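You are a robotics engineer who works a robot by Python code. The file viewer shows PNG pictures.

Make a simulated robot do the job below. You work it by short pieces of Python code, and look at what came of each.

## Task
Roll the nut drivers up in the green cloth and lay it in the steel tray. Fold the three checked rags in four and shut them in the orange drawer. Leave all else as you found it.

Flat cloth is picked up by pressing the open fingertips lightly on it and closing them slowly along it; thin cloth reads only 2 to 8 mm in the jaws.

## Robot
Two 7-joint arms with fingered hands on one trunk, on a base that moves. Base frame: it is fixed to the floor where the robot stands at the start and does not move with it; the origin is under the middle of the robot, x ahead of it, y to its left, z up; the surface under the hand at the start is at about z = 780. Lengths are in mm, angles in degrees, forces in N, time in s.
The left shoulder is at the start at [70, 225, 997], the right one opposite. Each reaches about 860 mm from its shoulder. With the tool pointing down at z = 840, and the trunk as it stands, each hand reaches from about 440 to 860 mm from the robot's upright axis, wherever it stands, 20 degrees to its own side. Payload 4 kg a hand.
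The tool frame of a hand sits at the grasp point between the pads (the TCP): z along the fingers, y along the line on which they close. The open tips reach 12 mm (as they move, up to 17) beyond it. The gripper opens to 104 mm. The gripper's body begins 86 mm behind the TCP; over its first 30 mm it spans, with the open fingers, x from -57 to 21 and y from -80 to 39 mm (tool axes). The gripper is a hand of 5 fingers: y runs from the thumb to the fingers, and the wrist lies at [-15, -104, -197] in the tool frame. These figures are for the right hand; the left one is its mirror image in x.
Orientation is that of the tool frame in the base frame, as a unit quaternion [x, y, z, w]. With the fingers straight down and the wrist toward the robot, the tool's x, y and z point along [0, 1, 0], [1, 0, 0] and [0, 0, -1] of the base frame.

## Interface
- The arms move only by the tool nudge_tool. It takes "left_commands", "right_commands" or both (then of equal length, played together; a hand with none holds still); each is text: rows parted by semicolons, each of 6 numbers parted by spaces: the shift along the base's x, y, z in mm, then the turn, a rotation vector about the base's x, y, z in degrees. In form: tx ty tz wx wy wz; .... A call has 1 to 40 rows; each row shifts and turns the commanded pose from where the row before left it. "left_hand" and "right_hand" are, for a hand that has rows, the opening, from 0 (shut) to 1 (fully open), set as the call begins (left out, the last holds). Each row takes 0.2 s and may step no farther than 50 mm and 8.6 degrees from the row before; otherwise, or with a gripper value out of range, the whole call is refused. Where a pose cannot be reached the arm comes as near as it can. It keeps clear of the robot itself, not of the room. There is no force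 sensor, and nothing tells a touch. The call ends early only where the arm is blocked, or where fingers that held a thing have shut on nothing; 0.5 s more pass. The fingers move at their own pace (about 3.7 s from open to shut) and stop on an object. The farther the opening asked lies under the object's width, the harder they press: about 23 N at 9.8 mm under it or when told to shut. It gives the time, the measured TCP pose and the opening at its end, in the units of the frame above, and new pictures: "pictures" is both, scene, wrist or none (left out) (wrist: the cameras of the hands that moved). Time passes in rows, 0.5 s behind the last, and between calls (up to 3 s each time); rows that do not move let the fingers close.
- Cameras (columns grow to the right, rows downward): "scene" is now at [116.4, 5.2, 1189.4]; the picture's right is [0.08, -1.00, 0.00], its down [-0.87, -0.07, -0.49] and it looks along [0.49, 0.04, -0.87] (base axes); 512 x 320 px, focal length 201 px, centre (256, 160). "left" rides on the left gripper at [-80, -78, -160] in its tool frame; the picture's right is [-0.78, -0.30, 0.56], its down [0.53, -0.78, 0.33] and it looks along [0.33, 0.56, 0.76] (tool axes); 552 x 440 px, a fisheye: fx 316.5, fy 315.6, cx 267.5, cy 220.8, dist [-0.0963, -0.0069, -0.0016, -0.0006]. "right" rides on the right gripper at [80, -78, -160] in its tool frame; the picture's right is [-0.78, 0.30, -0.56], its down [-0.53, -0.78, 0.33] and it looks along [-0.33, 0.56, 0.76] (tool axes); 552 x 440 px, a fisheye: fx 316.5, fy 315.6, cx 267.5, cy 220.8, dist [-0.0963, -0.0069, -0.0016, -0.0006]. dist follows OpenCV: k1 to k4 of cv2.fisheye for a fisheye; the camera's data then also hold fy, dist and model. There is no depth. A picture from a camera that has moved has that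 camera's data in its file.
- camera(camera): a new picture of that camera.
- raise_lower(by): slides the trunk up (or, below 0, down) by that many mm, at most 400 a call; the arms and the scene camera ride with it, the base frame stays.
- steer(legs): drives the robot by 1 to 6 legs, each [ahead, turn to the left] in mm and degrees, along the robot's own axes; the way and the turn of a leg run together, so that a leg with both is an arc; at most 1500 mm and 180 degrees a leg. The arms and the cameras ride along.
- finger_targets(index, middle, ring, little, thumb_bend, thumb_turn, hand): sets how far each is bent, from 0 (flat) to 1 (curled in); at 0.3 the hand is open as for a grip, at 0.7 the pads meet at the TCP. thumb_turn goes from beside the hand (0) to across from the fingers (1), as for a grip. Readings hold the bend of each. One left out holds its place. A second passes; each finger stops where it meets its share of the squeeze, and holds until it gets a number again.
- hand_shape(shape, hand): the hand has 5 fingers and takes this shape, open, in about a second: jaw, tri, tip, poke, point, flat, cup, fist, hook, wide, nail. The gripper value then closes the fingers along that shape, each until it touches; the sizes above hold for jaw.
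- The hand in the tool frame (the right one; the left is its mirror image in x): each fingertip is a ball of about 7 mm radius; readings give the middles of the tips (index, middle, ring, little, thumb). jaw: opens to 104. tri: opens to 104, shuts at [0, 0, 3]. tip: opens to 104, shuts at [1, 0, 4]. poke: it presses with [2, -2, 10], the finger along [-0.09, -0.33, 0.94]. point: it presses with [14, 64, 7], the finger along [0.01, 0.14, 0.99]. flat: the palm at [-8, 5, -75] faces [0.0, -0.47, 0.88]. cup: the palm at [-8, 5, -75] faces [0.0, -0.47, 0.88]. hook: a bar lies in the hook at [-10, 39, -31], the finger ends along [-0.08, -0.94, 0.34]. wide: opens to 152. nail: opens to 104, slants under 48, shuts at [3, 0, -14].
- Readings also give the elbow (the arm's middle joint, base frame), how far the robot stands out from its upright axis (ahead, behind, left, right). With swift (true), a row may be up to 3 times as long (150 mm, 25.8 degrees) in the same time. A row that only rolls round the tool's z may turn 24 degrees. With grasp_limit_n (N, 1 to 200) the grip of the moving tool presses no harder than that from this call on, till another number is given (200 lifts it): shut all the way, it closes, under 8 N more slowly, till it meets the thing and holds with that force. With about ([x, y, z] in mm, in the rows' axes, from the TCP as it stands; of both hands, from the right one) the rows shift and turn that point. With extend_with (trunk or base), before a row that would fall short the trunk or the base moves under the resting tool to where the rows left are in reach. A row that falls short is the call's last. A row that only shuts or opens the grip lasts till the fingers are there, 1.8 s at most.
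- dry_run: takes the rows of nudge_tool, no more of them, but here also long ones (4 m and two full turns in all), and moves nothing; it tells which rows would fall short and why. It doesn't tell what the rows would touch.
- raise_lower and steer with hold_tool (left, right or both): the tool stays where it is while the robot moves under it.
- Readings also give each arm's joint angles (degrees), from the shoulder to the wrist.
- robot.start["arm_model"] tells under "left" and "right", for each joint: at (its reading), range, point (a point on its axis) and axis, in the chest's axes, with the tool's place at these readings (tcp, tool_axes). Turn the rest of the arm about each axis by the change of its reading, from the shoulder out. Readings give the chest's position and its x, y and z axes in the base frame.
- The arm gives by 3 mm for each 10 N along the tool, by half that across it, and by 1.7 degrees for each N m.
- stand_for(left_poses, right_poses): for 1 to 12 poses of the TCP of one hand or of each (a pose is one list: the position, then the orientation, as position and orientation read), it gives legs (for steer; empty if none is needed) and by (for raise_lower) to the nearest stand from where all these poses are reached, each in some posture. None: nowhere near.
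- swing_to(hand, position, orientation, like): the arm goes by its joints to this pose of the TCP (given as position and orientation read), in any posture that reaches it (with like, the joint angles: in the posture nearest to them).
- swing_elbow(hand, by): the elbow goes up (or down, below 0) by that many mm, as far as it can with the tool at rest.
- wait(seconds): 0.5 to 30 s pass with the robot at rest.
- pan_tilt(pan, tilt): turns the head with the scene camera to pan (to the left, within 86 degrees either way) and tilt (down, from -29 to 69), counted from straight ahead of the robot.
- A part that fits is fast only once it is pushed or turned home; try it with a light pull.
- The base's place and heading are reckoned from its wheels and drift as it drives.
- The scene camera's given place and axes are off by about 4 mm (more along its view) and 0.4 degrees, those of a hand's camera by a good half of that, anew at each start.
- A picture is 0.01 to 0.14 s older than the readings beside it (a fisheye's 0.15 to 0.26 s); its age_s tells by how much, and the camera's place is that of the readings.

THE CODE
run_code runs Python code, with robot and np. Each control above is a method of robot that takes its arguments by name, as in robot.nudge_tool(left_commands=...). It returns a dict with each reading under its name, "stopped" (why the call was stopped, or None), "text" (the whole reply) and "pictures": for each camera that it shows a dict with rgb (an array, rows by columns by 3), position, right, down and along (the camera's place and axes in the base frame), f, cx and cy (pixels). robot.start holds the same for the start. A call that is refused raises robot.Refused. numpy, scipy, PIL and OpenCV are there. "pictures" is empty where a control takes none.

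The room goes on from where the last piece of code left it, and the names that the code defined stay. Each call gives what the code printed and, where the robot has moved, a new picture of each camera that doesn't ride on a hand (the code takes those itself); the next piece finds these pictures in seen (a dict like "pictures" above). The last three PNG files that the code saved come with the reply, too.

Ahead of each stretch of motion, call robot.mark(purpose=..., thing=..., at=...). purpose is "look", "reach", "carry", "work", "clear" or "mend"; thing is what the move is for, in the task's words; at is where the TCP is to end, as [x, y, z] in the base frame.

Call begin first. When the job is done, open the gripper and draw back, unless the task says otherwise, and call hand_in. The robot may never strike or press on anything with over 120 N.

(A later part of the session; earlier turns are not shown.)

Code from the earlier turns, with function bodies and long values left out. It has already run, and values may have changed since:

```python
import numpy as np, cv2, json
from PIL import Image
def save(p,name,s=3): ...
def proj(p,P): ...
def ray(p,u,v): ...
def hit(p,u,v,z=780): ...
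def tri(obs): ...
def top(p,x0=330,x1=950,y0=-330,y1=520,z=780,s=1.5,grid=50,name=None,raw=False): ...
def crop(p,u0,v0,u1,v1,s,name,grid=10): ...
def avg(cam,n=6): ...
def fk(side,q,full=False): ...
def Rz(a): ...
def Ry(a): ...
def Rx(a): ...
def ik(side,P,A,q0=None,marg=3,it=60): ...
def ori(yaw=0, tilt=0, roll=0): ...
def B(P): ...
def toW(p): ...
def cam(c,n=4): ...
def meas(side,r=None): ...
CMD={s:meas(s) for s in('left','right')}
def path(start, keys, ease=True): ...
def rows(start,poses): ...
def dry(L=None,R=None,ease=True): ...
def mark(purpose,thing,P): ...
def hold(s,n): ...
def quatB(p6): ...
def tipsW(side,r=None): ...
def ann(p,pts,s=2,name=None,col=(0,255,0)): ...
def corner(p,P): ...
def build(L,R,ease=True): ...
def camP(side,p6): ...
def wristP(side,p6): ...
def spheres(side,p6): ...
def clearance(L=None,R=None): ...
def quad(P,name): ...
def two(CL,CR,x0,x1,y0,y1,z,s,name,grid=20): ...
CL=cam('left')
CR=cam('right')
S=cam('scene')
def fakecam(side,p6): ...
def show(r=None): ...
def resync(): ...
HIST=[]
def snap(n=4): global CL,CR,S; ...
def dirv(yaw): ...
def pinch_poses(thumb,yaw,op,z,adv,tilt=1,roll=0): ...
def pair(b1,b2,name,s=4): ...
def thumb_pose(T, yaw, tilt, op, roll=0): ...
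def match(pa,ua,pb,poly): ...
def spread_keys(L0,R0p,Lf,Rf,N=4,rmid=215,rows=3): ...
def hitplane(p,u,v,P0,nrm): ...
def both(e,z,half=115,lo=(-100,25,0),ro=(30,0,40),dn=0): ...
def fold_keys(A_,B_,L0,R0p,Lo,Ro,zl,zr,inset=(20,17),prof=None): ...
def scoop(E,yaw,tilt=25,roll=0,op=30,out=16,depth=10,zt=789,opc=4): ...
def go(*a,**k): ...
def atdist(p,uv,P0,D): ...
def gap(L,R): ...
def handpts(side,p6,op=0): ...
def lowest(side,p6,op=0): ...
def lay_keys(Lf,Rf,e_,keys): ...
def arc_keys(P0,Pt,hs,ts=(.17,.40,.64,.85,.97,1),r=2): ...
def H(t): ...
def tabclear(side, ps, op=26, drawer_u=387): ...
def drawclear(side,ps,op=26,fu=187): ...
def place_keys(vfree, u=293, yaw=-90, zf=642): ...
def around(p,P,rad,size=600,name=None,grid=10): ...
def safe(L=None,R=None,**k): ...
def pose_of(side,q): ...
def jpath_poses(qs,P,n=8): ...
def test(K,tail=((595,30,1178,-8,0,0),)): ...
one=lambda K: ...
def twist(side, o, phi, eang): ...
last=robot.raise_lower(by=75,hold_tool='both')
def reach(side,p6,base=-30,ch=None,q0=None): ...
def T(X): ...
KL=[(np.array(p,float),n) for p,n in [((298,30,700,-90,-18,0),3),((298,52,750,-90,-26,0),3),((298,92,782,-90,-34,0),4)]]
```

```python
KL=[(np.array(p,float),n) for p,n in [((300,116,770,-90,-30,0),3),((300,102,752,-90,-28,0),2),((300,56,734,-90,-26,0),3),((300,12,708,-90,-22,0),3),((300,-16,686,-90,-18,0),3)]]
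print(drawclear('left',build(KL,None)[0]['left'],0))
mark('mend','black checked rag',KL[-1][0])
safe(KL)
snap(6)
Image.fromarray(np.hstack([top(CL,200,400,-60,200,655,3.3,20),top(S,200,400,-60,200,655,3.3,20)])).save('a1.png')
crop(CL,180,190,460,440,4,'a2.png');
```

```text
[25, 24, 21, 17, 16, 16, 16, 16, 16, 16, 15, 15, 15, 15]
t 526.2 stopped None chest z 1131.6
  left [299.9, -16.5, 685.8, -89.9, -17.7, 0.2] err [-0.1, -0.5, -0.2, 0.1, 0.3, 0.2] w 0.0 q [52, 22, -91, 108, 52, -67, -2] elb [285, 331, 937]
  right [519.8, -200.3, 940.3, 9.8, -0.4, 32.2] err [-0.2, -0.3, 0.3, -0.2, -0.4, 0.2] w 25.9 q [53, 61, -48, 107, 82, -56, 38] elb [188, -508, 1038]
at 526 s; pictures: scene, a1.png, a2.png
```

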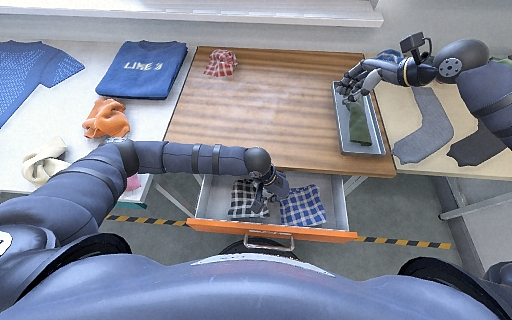

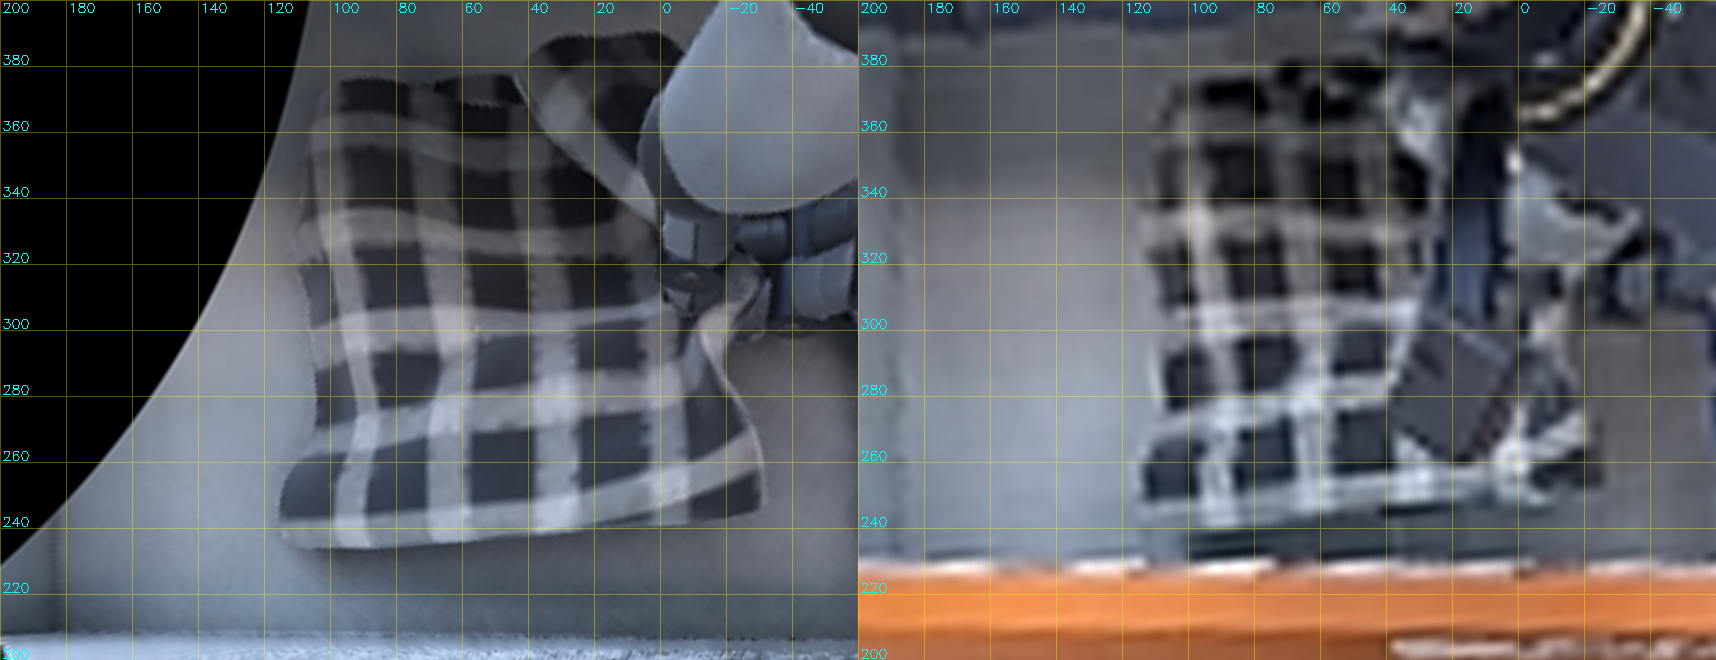

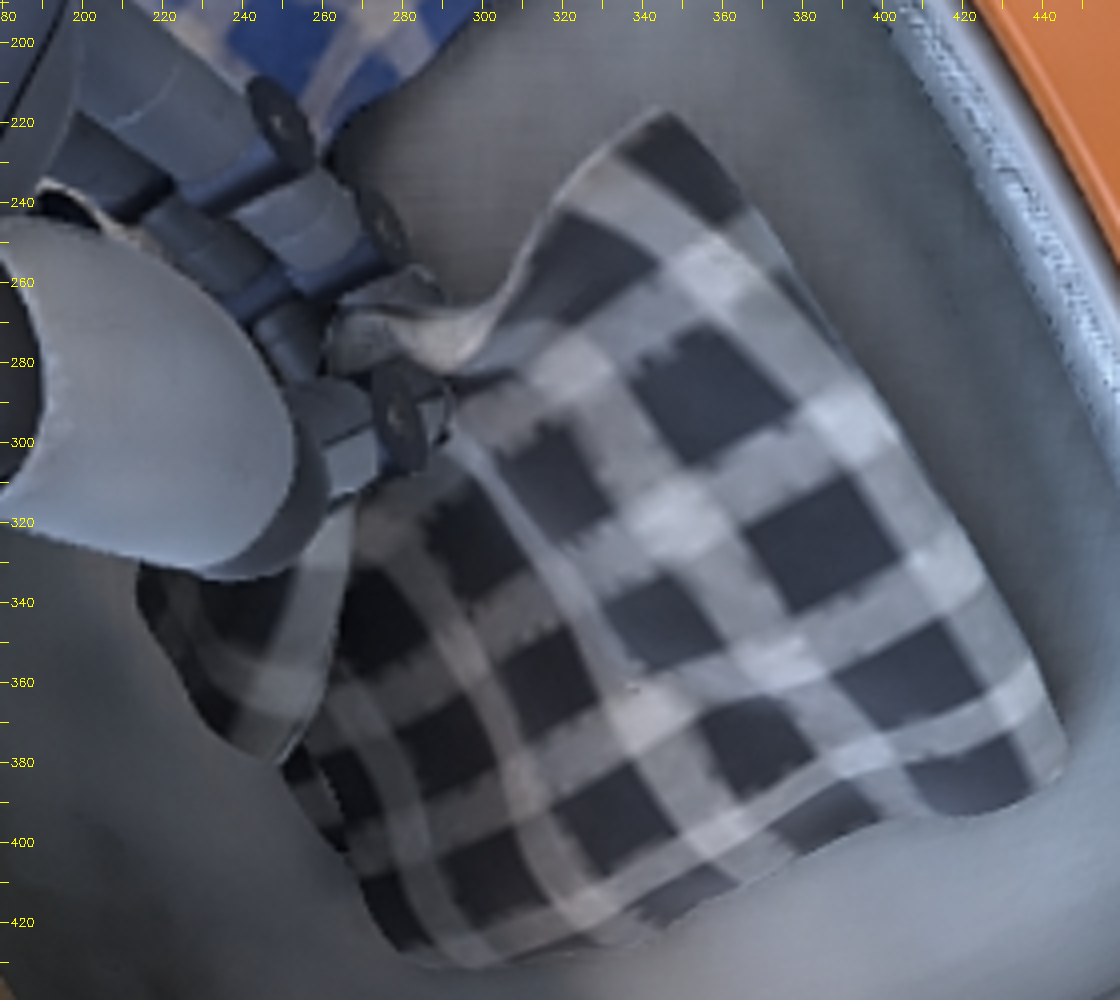

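```python
k0=np.array([300,-24,672,-90,-26,0.])
print(drawclear('left',k0[None],36))
mark('carry','black checked rag',k0)
safe([(k0,3)])
KL=[(k0+[0,-2,2,0,0,0],3),(k0+[0,-14,14,0,0,0],2),(np.array([300,-36,740,-90,-16,0.]),3),(np.array([305,10,835,-84,-6,0.]),4)]
print(drawclear('left',build(KL,None)[0]['left'],36))
mark('clear','black checked rag',KL[-1][0])
safe(KL,lh=36)
snap(6)
Image.fromarray(np.hstack([top(CL,200,420,-240,200,655,2,20),top(S,200,420,-240,200,655,2,20)])).save('a1.png')
ann(CL,[],2,'a2.png');
```

```text
[-1]
t 527.2 stopped None chest z 1131.6
  left [300.2, -24.9, 672.4, -90.0, -26.0, -0.1] err [0.2, -0.9, 0.4, 0.0, 0.0, -0.1] w 0.0 q [52, 15, -94, 102, 52, -74, 0] elb [297, 291, 934]
  right [519.7, -200.6, 940.2, 9.8, -0.4, 32.2] err [-0.3, -0.6, 0.2, -0.2, -0.4, 0.2] w 25.9 q [53, 61, -48, 107, 82, -56, 38] elb [188, -508, 1038]
[-1, 0, 0, 4, 12, 15, 16, 16, 22, 27, 47, 57]
t 531.2 stopped None chest z 1131.5
  left [303.7, 9.8, 836.0, -84.2, -5.7, 0.3] err [-1.3, -0.2, 1.0, -0.2, 0.3, 0.3] w 37.4 q [59, 35, -76, 129, 64, -70, 4] elb [282, 401, 989]
  right [519.6, -200.2, 939.9, 9.8, -0.4, 32.2] err [-0.4, -0.2, -0.1, -0.2, -0.4, 0.2] w 25.9 q [53, 61, -48, 107, 82, -56, 38] elb [188, -508, 1038]
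at 531 s; pictures: scene, a1.png, a2.png
```

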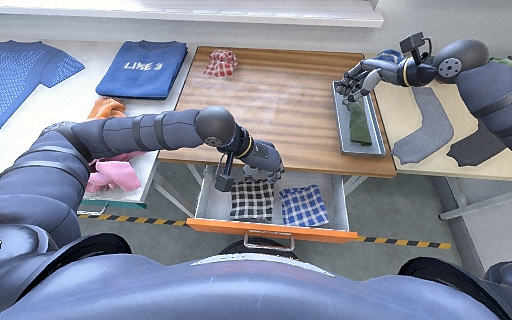

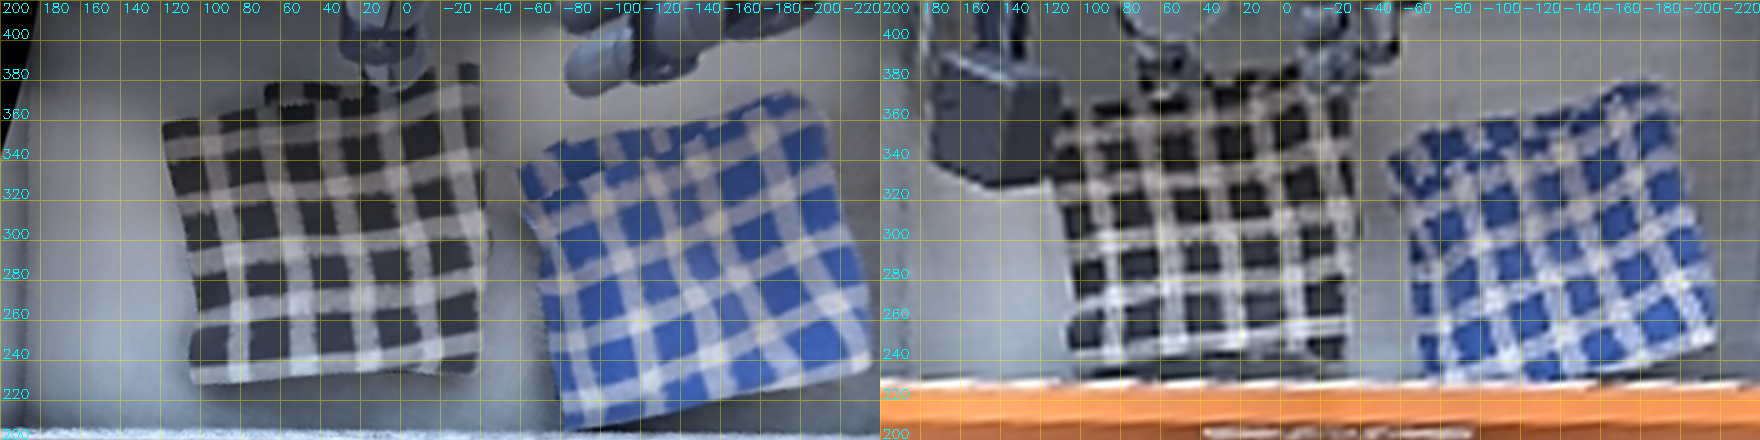

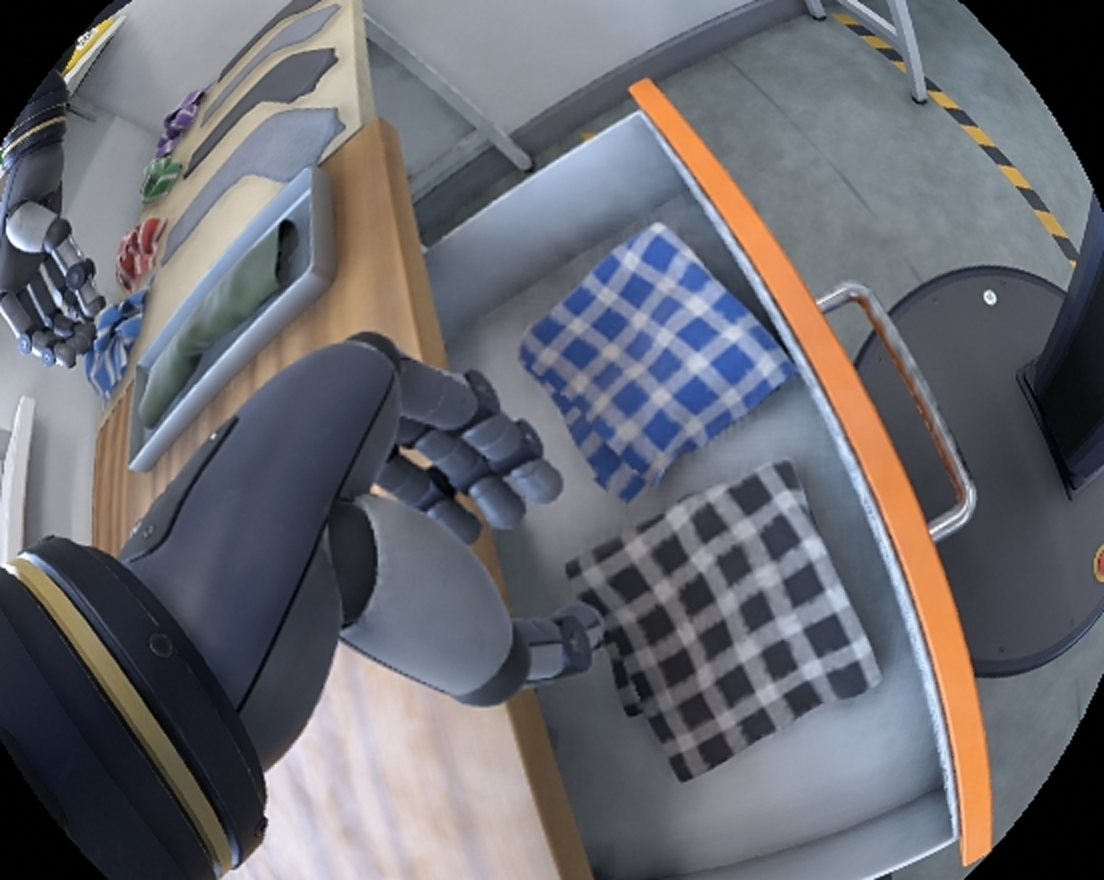

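```python
snap(12)
im=crop(CL,270,220,450,400,6,None); im=np.clip((im/255.)**0.7*255,0,255).astype(np.uint8); Image.fromarray(im).save('a1.png')
Image.fromarray(np.hstack([around(S,(830,215,800),130,700),around(CR,(830,215,800),130,700)])).save('a2.png')
```

```text
at 531 s; pictures: a1.png, a2.png
```

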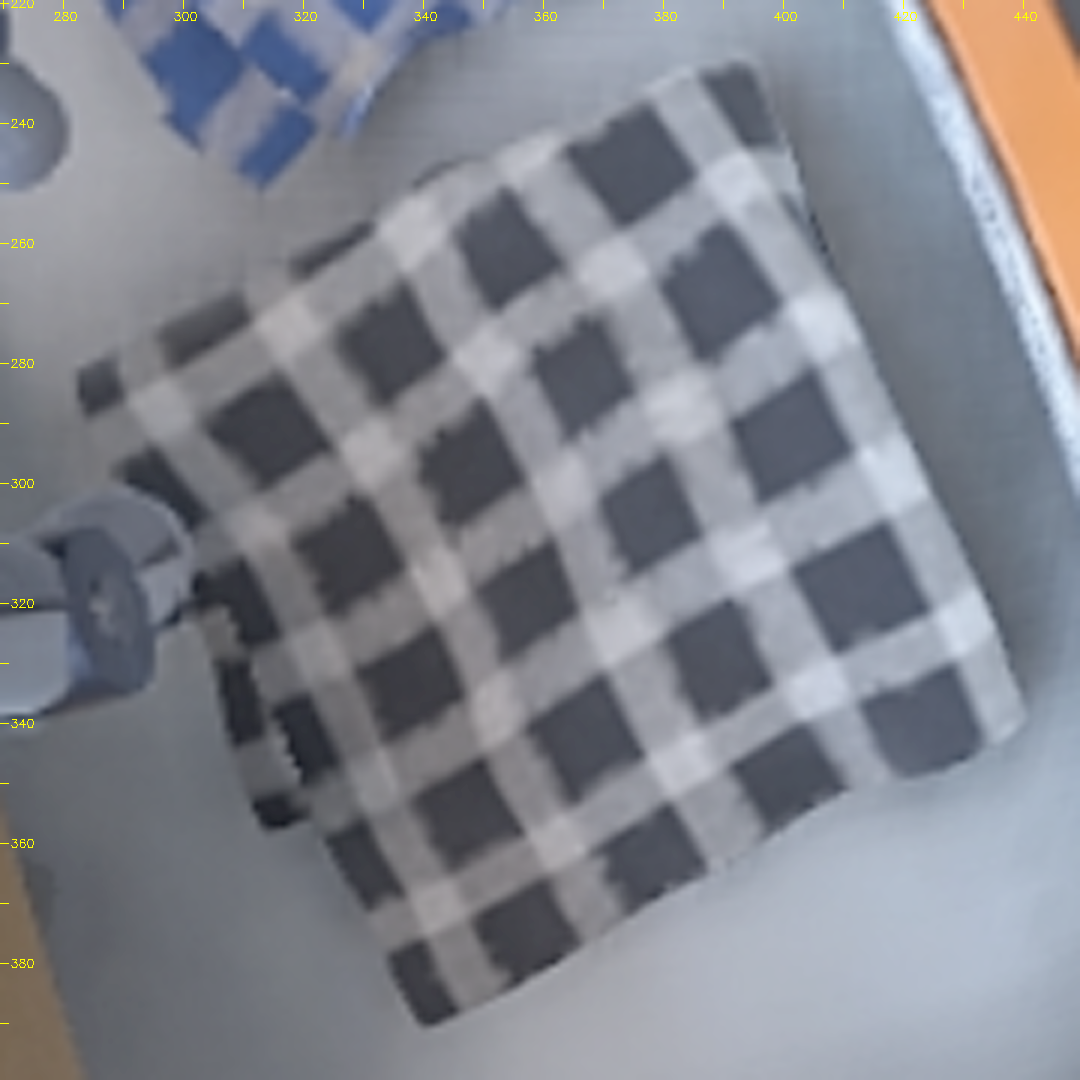

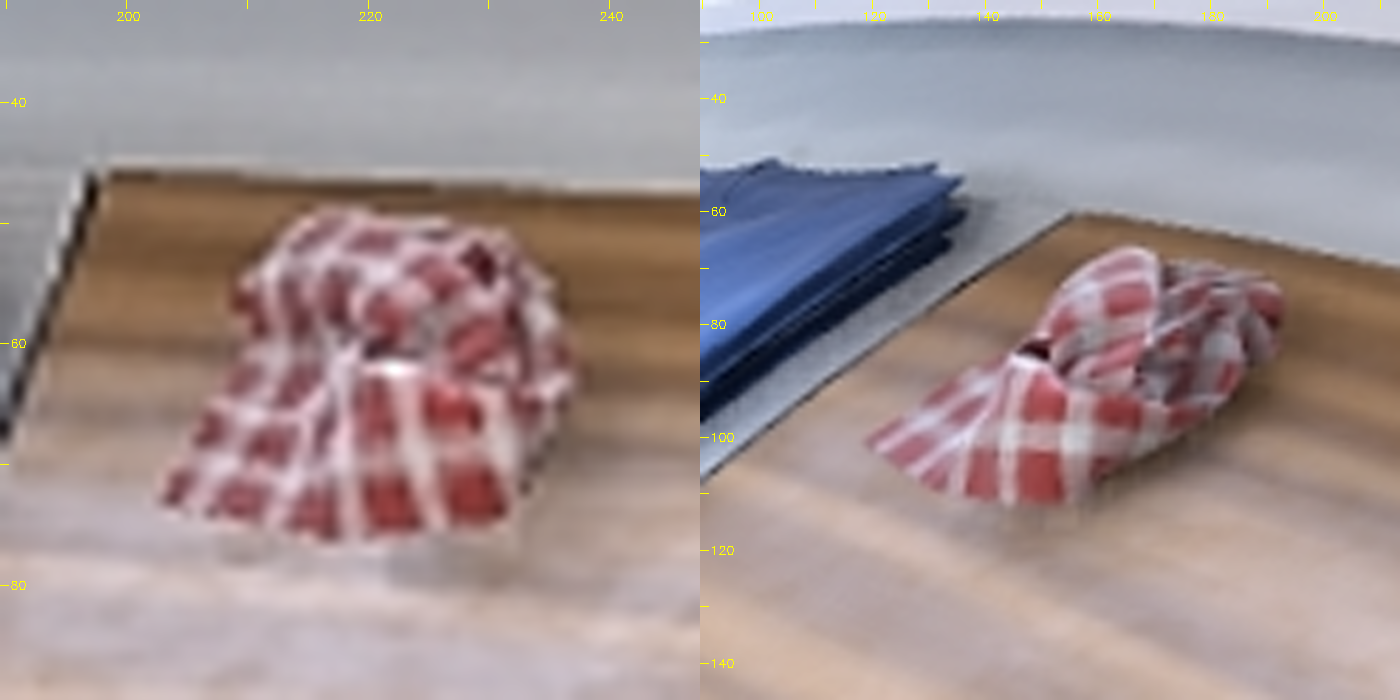

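```python
print(tri([(S,202.8,73.3),(CR,118.5,101)]), hit(S,202.8,73.3,781).round(), hit(CR,118.5,101,781).round())
h=[x for x in HIST if abs(x[0]-462.9)<1][-1]; h2=[x for x in HIST if abs(x[0]-421.7)<1][-1]
Image.fromarray(np.hstack([top(h[1],730,930,120,320,782,3,20),top(h2[2],730,930,120,320,782,3,20),top(CR,730,930,120,320,782,3,20)])).save('a1.png')
print(last['stands out'])
for ch in (1131,1090,1050,1000):
    print(ch,[(t,reach('left',(803,255,793,-12,t,0),ch=ch)[0]) for t in (4,7,10,14,18)])
```

```text
(array([779.1, 278.6, 780. ]), array([0., 0.])) [778. 278. 781.] [778. 277. 781.]
[610.0, 270.0, 470.0, 590.0]
1131 [(4, np.float64(66.6)), (7, np.float64(59.6)), (10, np.float64(135.7)), (14, np.float64(6.2)), (18, np.float64(0.3))]
1090 [(4, np.float64(178.7)), (7, np.float64(121.0)), (10, np.float64(5.5)), (14, np.float64(0.2)), (18, np.float64(0.2))]
1050 [(4, np.float64(13.7)), (7, np.float64(7.1)), (10, np.float64(0.3)), (14, np.float64(0.2)), (18, np.float64(0.1))]
1000 [(4, np.float64(10.5)), (7, np.float64(3.5)), (10, np.float64(0.1)), (14, np.float64(0.1)), (18, np.float64(0.0))]
at 531 s; pictures: a1.png
```

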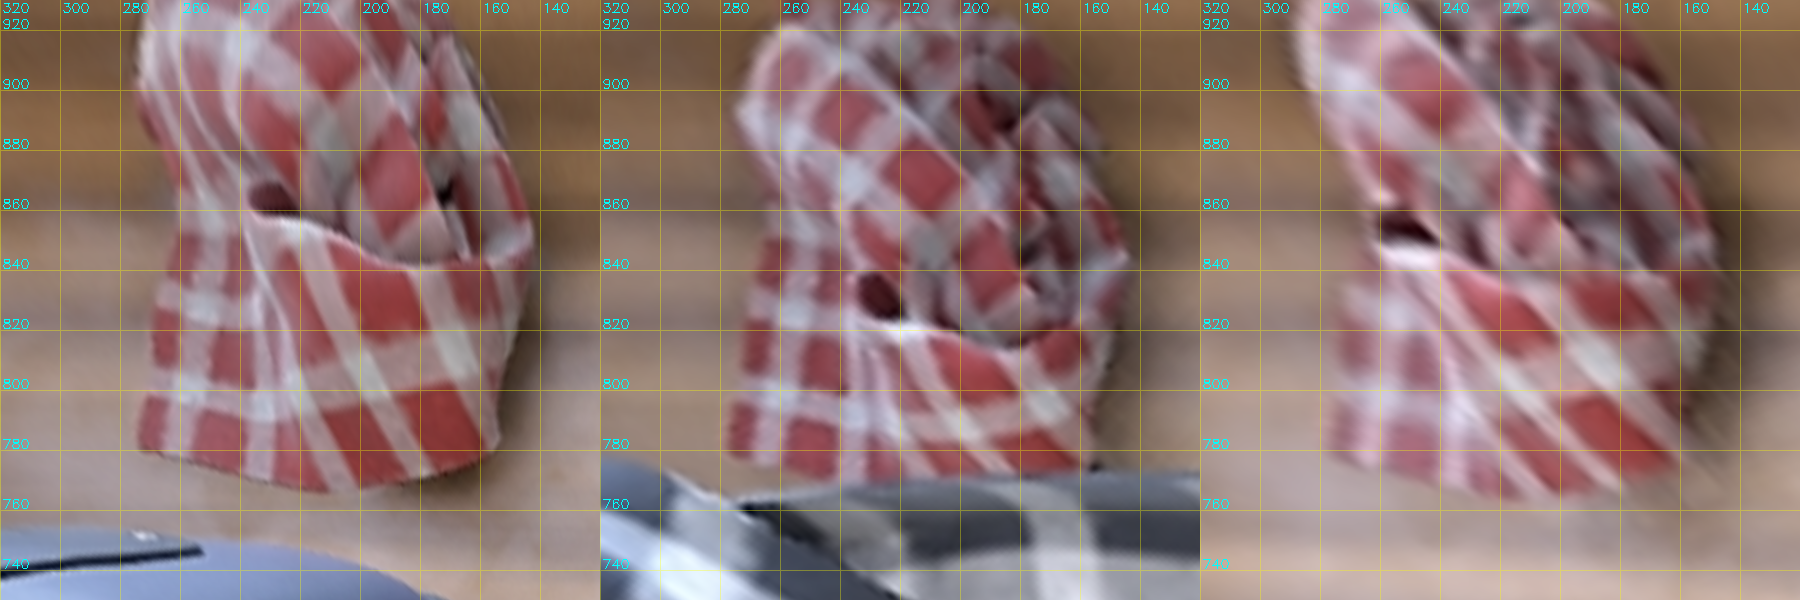

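```python
for ch in (1060,1050,1035): print(ch,[(t,reach('left',(796,258,793,-12,t,0),ch=ch,q0=[80,10,-80,30,80,-60,20])[0]) for t in (4,5,6,7,8)])
KL=[(np.array([400,90,900,-62,0,0.]),5),(np.array([600,205,935,-28,6,0.]),6),(np.array([742,258,925,-12,8,0.]),5)]
mark('reach','red checked rag',(785,258,793))
safe(KL,lh=28)
last=robot.raise_lower(by=-85); resync(); show()
snap(6)
Image.fromarray(np.hstack([top(CL,730,930,120,320,781,4,20),crop(CL,230,110,390,270,5,None)])).save('a1.png')
```

```text
1060 [(4, np.float64(11.2)), (5, np.float64(16.4)), (6, np.float64(4.6)), (7, np.float64(2.3)), (8, np.float64(0.3))]
1050 [(4, np.float64(7.7)), (5, np.float64(28.7)), (6, np.float64(3.5)), (7, np.float64(1.4)), (8, np.float64(0.2))]
1035 [(4, np.float64(17.2)), (5, np.float64(4.6)), (6, np.float64(2.3)), (7, np.float64(0.3)), (8, np.float64(0.2))]
t 534.9 stopped None chest z 1131.6
  left [742.0, 257.2, 925.3, -12.4, 8.1, 0.0] err [-0.0, -0.8, 0.3, -0.4, 0.1, 0.0] w 27.4 q [74, 32, -60, 57, 60, -55, 8] elb [322, 385, 1061]
  right [519.8, -200.2, 939.9, 9.8, -0.4, 32.2] err [-0.2, -0.2, -0.1, -0.2, -0.4, 0.2] w 25.9 q [53, 61, -48, 107, 82, -56, 38] elb [188, -508, 1038]
t 536.5 stopped None chest z 1047.3
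  left [741.1, 257.9, 841.0, -12.4, 8.2, 0.1] err [0.0, 0.0, 0.0, 0.0, 0.0, 0.0] w 27.4 q [74, 32, -60, 57, 60, -55, 9] elb [321, 386, 977]
  right [519.1, -200.3, 855.7, 9.8, -0.4, 32.2] err [0.0, 0.0, 0.0, 0.0, 0.0, 0.0] w 25.9 q [53, 62, -49, 108, 82, -55, 38] elb [187, -508, 955]
at 536 s; pictures: scene, a1.png
```

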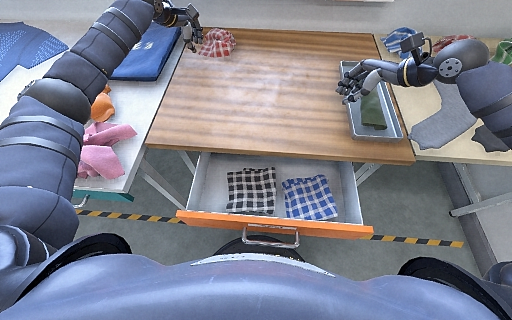

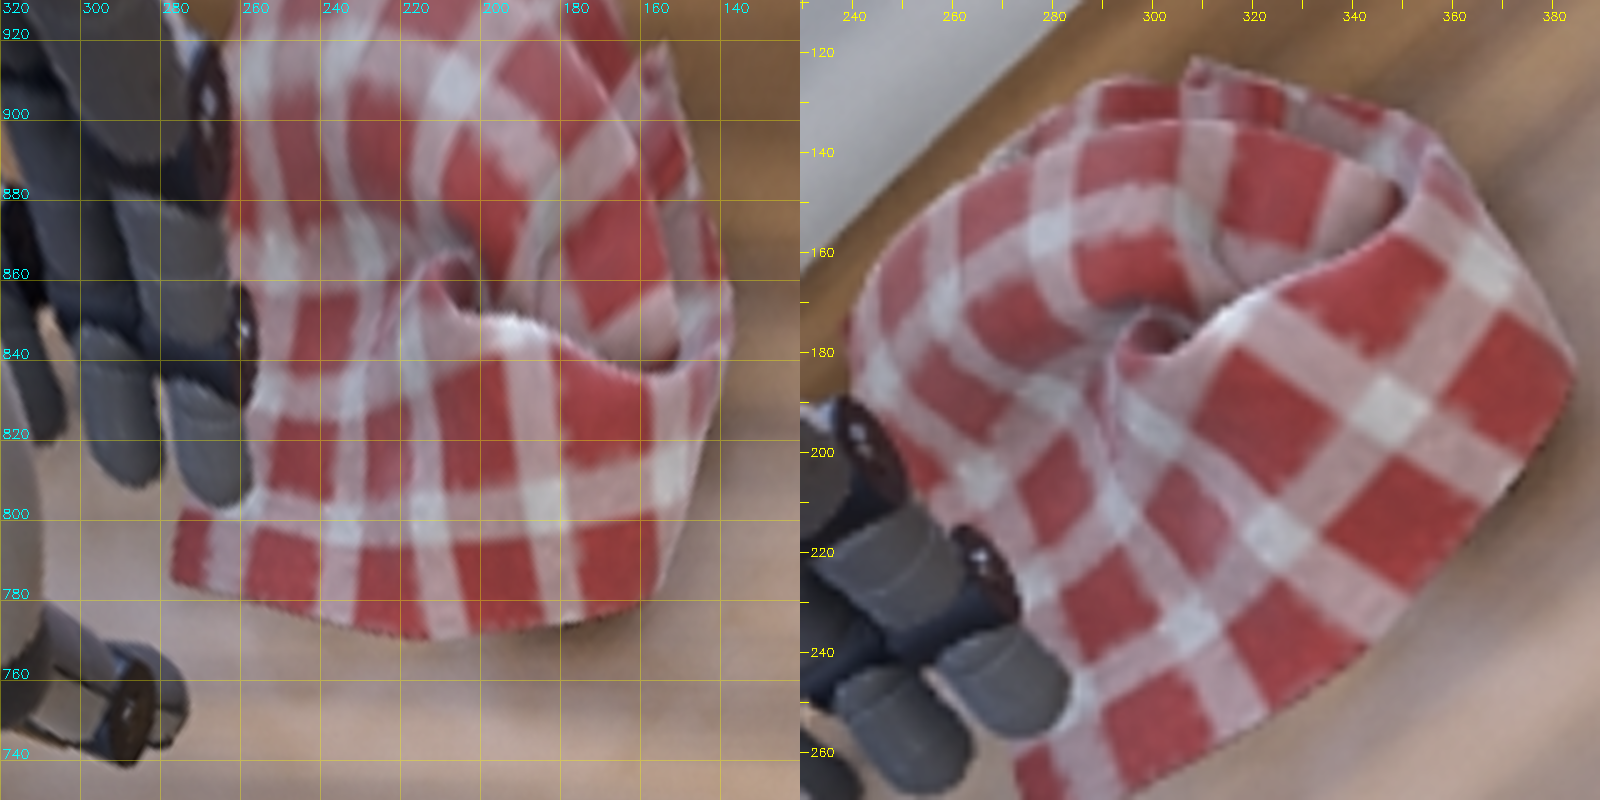

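```python
for t in (5,6,7):
    P0,P1=pinch_poses((767.5,263),-14,27,791.6,8,tilt=t)
    txt=robot.dry_run(**build([(P0+[-6,0,18,0,0,0],3),(P0,3),(P1,5)],None)[1])['text']; print(t,P1.round(1),txt[:150])
    if txt.startswith('every'): break
mark('reach','red checked rag',P1)
safe([(P0+[-6,0,18,0,0,0],3),(P0,3)])
snap(4)
crop(CL,210,170,380,340,5,'a1.png'); print(tipsW('left').round(1))
```

```text
5 [795.6 256.  791.6 -14.    5.    0. ] left hand would fall short: row 10 (row 10: the arm is stretched; short by 3.0 mm and 0.0 degrees; no clear posture reaches the last pose from here; i
6 [795.6 256.  791.6 -14.    6.    0. ] every row is in reach
left fingertips at the last pose, as now bent (base frame): [[732.0, 435.0, 789.0], [732.0, 452.0, 789.0], [732.0, 468.0, 793.0]
t 538.0 stopped None chest z 1047.5
  left [787.5, 257.0, 793.9, -13.8, 6.1, -0.3] err [-0.4, -0.9, 2.3, 0.2, 0.1, -0.3] w 27.8 q [79, 14, -56, 18, 69, -47, -18] elb [361, 290, 996]
  right [518.7, -200.6, 855.3, 9.8, -0.4, 32.2] err [-0.4, -0.3, -0.4, 0.0, 0.0, 0.0] w 25.9 q [53, 62, -49, 108, 82, -55, 38] elb [187, -507, 955]
[[806.3 245.7 791.9]
 [810.7 263.1 792.8]
 [815.4 278.1 795.8]
 [820.  293.  808.4]
 [765.9 262.1 789.1]]
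at 538 s; pictures: scene, a1.png
```

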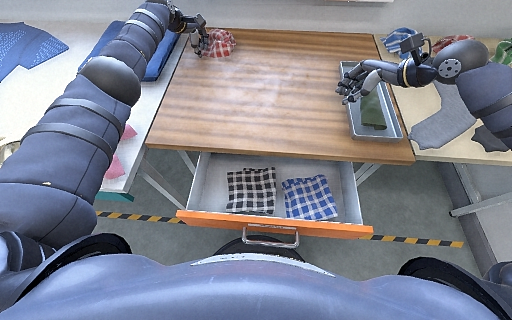

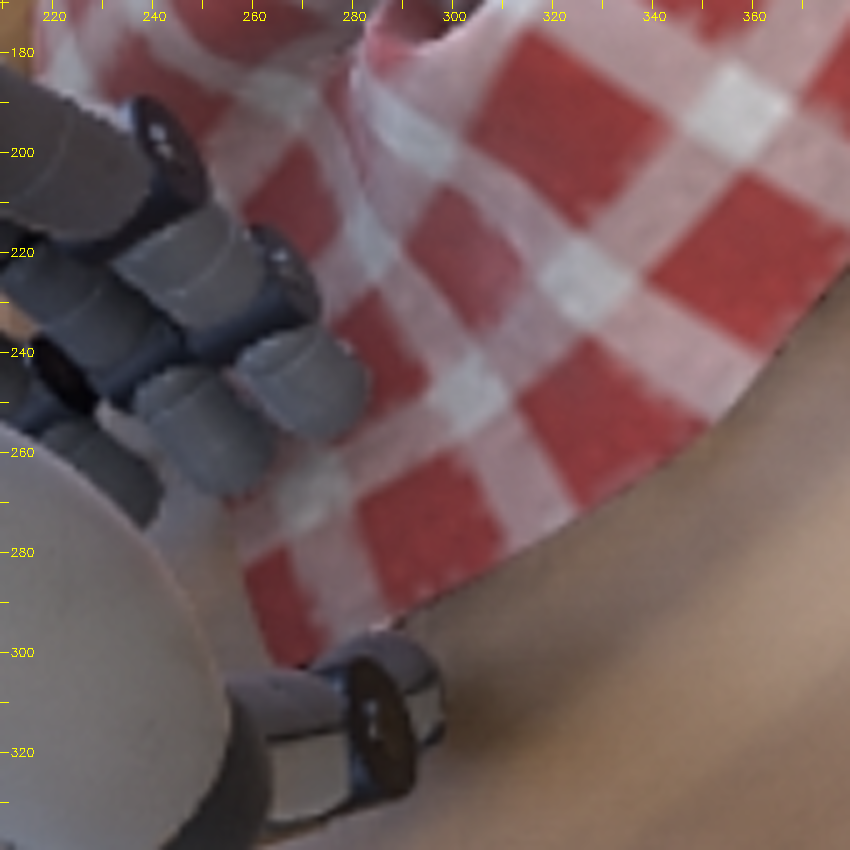

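```python
P1b=P1+[0,0,0.6,0,0,0]
safe([(P1b,5),(P1b,2)],lh=0,grasp_limit_n=12,ease=False)
snap(4)
crop(CL,210,170,380,340,5,'a1.png'); print(tipsW('left').round(1))
```

```text
NOT RUN: left hand would fall short: row 4 (row 4: the arm is stretched; short by 3.0 mm and 0.0 degrees; the last pose is in reach with the trunk moved by -50.0 mm; with extend_with the robot looks for a place from which the rows are in reach)
left fingertips at the last pose, as now bent (base frame): [[732.0, 435.0, 790.0], [732.0, 452.0, 790.0], [732.0, 468.0, 794.0], [733.0, 484.0, 806.0], [689.0, 440
Traceback (most recent call last):
  File "code263", line 2, in <module>
    safe([(P1b,5),(P1b,2)],lh=0,grasp_limit_n=12,ease=False)
    ~~~~^^^^^^^^^^^^^^^^^^^^^^^^^^^^^^^^^^^^^^^^^^^^^^^^^^^^
  File "code172", line 3, in safe
    if not txt.startswith('every'): print('NOT RUN:',txt[:400]); raise SystemExit
                                                                 ^^^^^^^^^^^^^^^^
SystemExit
at 538 s; pictures: scene
```

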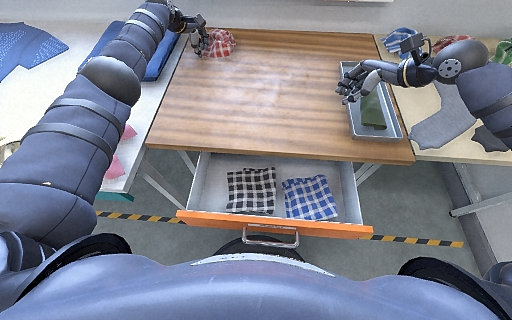

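```python
P1b=P1+[-1,0,0.6,0,3,0]
safe([(P1b,5),(P1b,2)],lh=0,grasp_limit_n=12,ease=False)
snap(4)
crop(CL,210,170,380,340,5,'a1.png'); print(tipsW('left').round(1))
```

```text
t 539.9 stopped None chest z 1047.4
  left [794.4, 254.9, 794.2, -14.0, 8.8, 0.1] err [-0.3, -1.1, 2.0, -0.0, -0.2, 0.1] w 0.0 q [78, 15, -55, 21, 69, -44, -17] elb [358, 296, 988]
  right [518.9, -200.4, 855.2, 9.7, -0.4, 32.2] err [-0.1, -0.1, -0.5, -0.1, -0.0, -0.0] w 25.9 q [53, 62, -49, 107, 82, -55, 38] elb [187, -507, 955]
[[793.9 249.  790.4]
 [797.3 265.5 789.6]
 [800.6 280.3 794.1]
 [804.8 296.4 806.1]
 [788.8 257.4 789.5]]
at 540 s; pictures: scene, a1.png
```

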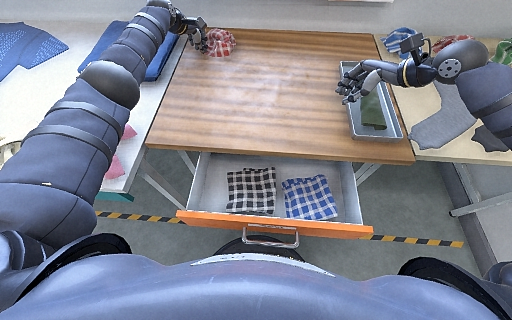

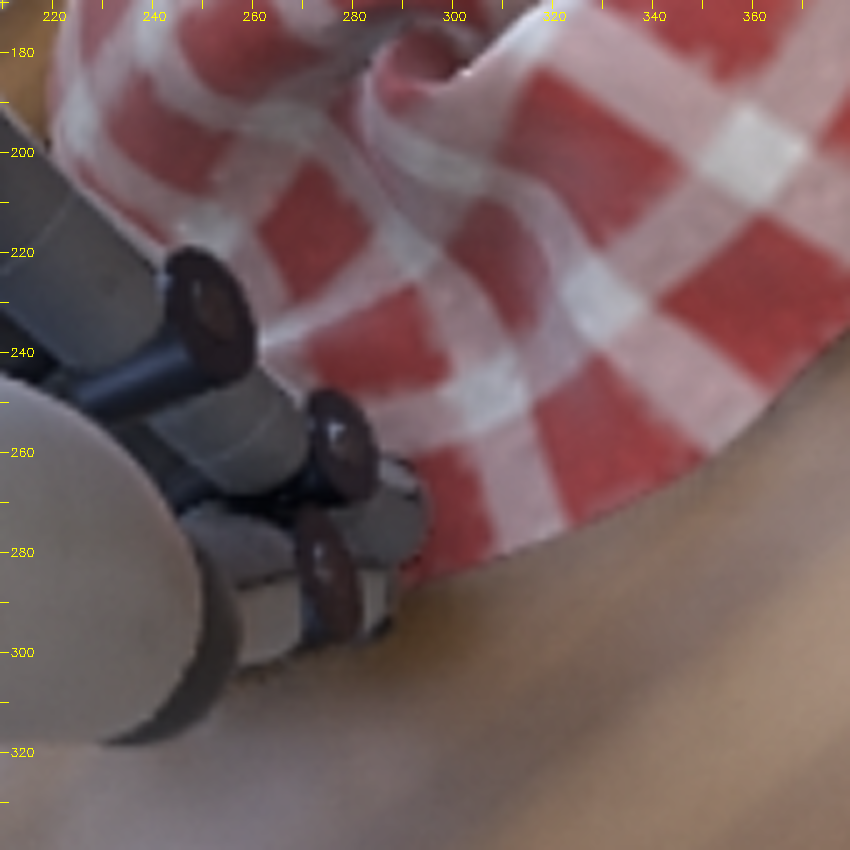

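```python
mark('carry','red checked rag',(770,255,815))
safe([(P1b+[-14,2,20,0,0,0],3)])
snap(4)
crop(CL,210,150,400,340,5,'a1.png'); print(tipsW('left').round(1))
```

```text
t 541.4 stopped None chest z 1047.3
  left [780.5, 258.4, 810.1, -13.9, 8.8, 0.2] err [-0.2, 0.4, -2.1, 0.1, -0.2, 0.2] w 0.0 q [75, 22, -57, 36, 65, -48, -7] elb [345, 333, 978]
  right [519.5, -200.1, 854.9, 9.7, -0.4, 32.2] err [0.5, 0.2, -0.8, -0.1, -0.0, -0.0] w 25.9 q [53, 62, -49, 107, 82, -55, 38] elb [188, -508, 955]
[[780.1 252.5 806.3]
 [786.3 268.3 807.5]
 [789.1 284.  810.8]
 [794.1 299.3 822.6]
 [774.7 262.2 805.2]]
at 547 s; pictures: scene, a1.png
```

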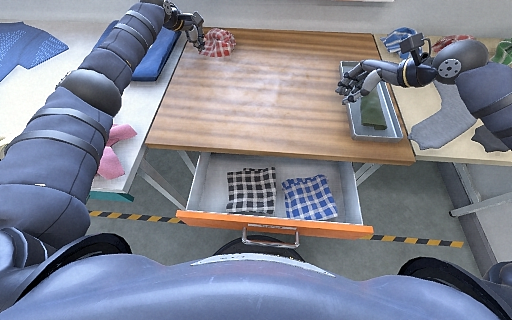

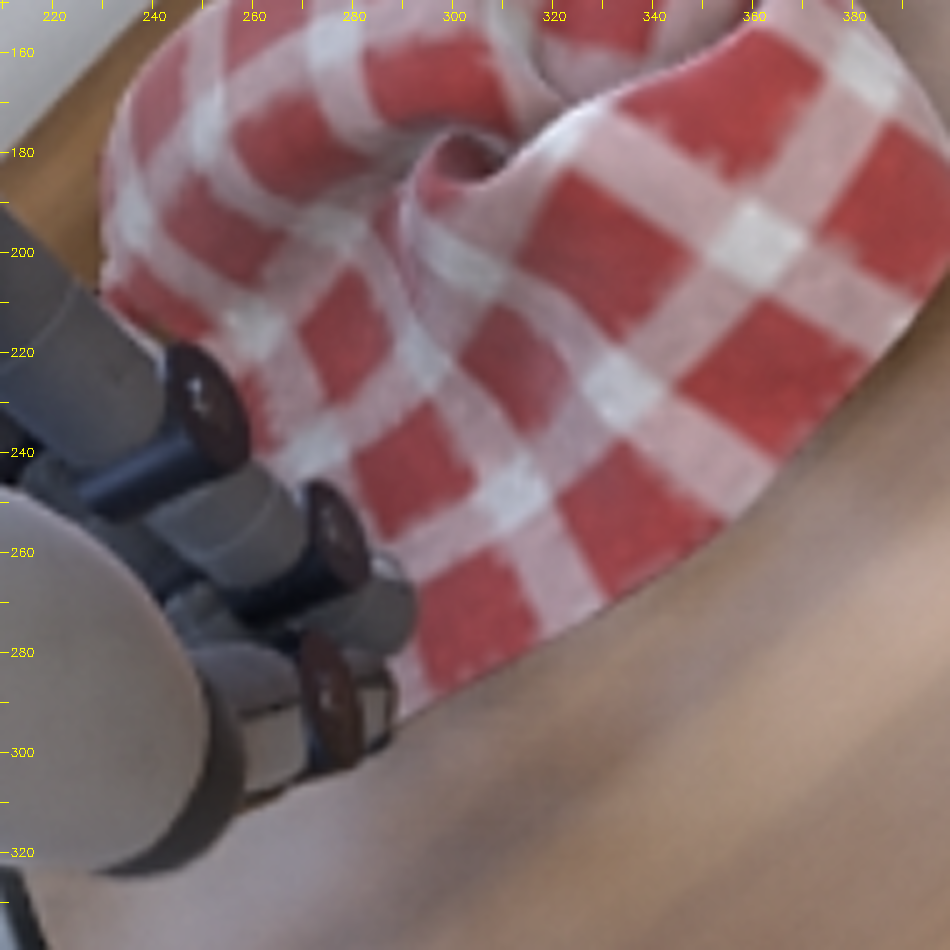

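```python
a0=np.array([799,250,806,-14,13,0.]); a1=np.array([801,249,794.0,-14,13,0.]); a2=np.array([750,246,793.6,-12,6,0.])
mark('mend','red checked rag',a2)
safe([(a0,2),(a1,2),(a2,5)])
snap(4)
Image.fromarray(np.hstack([top(CL,690,890,120,320,782,4,20),crop(CL,220,150,390,320,4.71,None)[:800]])).save('a1.png'); print(tipsW('left').round(1))
```

```text
t 550.1 stopped None chest z 1046.3
  left [750.0, 245.8, 793.6, -12.1, 6.0, 0.1] err [0.0, -0.2, -0.0, -0.1, 0.0, 0.1] w 0.0 q [72, 27, -61, 50, 60, -52, 7] elb [330, 361, 963]
  right [519.3, -200.4, 854.9, 9.7, -0.4, 32.2] err [0.3, -0.1, -0.8, -0.1, -0.0, -0.0] w 25.9 q [53, 62, -49, 108, 82, -55, 38] elb [188, -508, 954]
[[751.3 240.8 790.1]
 [754.5 257.4 789. ]
 [755.  272.9 793.5]
 [759.1 287.4 806.2]
 [747.6 249.4 790.6]]
at 556 s; pictures: scene, a1.png
```

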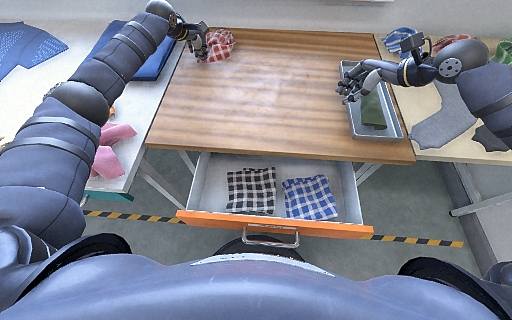

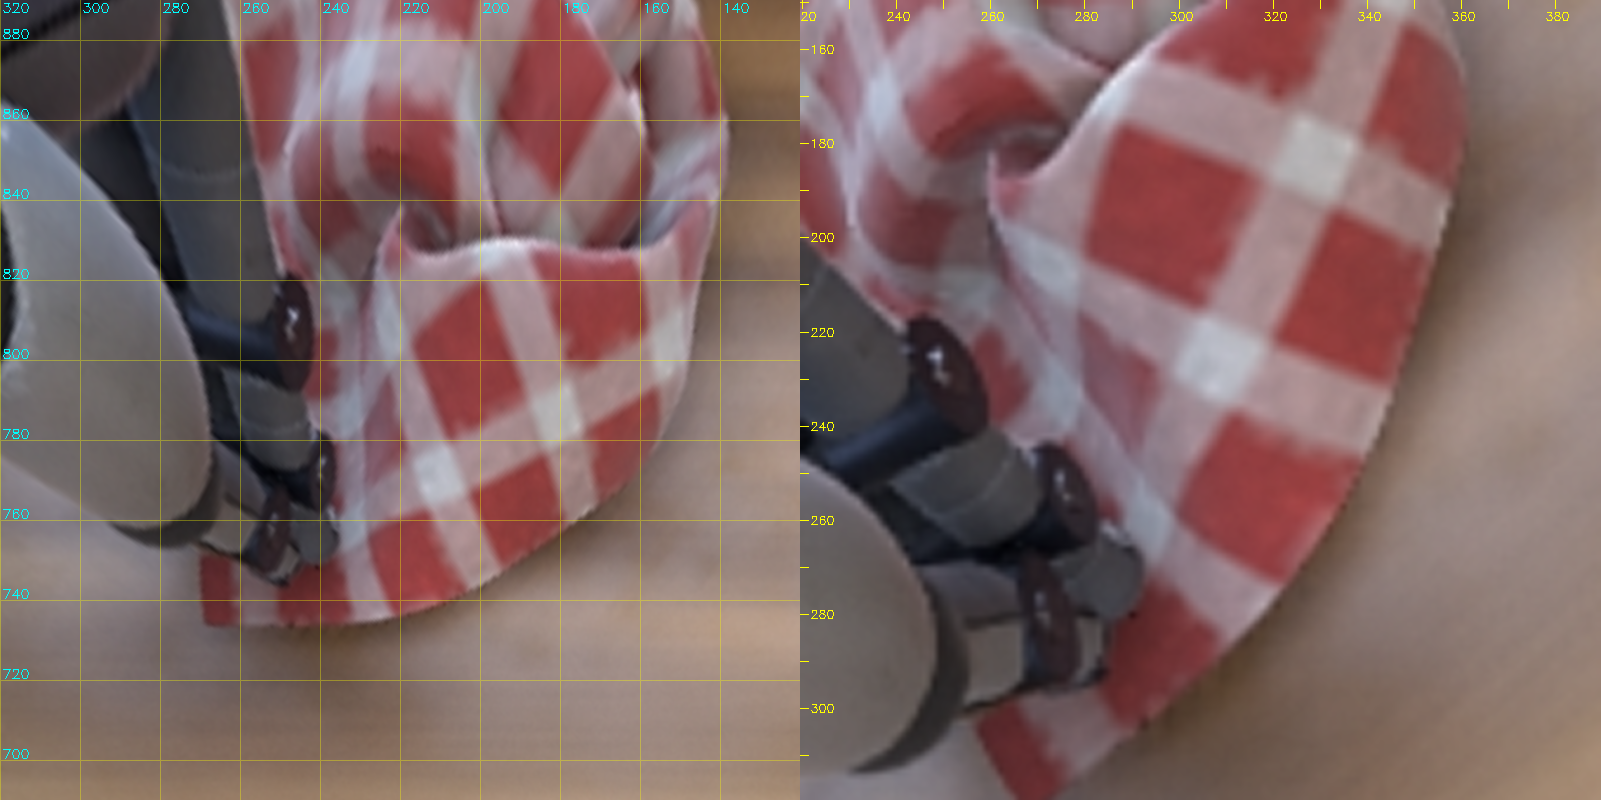

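```python
P0,P1=pinch_poses((721.5,254),-3,27,792.2,9,tilt=1.5)
mark('reach','red checked rag',P1)
safe([(CMD['left']+[0,0,9,0,0,0],2)])
safe([(P0+[0,0,11,0,0,0],4),(P0,2)],lh=27)
snap(3); a=crop(CL,210,170,380,340,4.5,None); print(tipsW('left').round(1))
safe([(P1,5),(P1,2)],lh=0,grasp_limit_n=12,ease=False)
snap(4); b=crop(CL,210,170,380,340,4.5,None); print(tipsW('left').round(1))
Image.fromarray(np.hstack([a,b])).save('a1.png')
```

```text
t 557.3 stopped None chest z 1046.2
  left [750.0, 245.1, 801.6, -12.1, 5.9, -0.0] err [-0.0, -0.9, -1.0, -0.1, -0.1, -0.0] w 0.0 q [73, 27, -61, 50, 60, -53, 7] elb [331, 362, 966]
  right [519.5, -200.2, 854.9, 9.7, -0.4, 32.2] err [0.4, 0.1, -0.8, -0.1, -0.0, -0.0] w 25.9 q [53, 62, -49, 108, 82, -55, 38] elb [188, -508, 954]
t 559.3 stopped None chest z 1046.3
  left [742.9, 252.2, 791.9, -3.0, 1.3, 0.2] err [0.4, -0.7, -0.3, 0.0, -0.2, 0.2] w 29.6 q [74, 26, -63, 49, 54, -58, 18] elb [335, 353, 969]
  right [519.4, -200.3, 855.0, 9.7, -0.4, 32.2] err [0.3, 0.0, -0.7, -0.1, -0.0, -0.0] w 25.9 q [53, 62, -49, 108, 82, -55, 38] elb [188, -508, 954]
[[762.8 245.  788.3]
 [764.5 261.7 787.9]
 [765.4 278.9 792.5]
 [767.7 293.8 804.9]
 [721.6 253.  789.7]]
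t 561.2 stopped None chest z 1046.3
  left [751.5, 251.4, 793.9, -3.1, 1.6, 0.1] err [0.1, -1.1, 1.7, -0.1, 0.1, 0.1] w 0.0 q [75, 24, -62, 45, 55, -57, 16] elb [341, 343, 973]
  right [519.0, -200.4, 855.0, 9.7, -0.4, 32.2] err [-0.0, -0.1, -0.7, -0.1, -0.0, -0.0] w 25.9 q [53, 62, -49, 108, 82, -55, 38] elb [188, -508, 954]
[[753.8 243.7 789.8]
 [754.  262.7 790.7]
 [751.9 279.2 793.9]
 [755.8 292.8 805.9]
 [740.5 251.9 789.1]]
at 561 s; pictures: scene, a1.png
```

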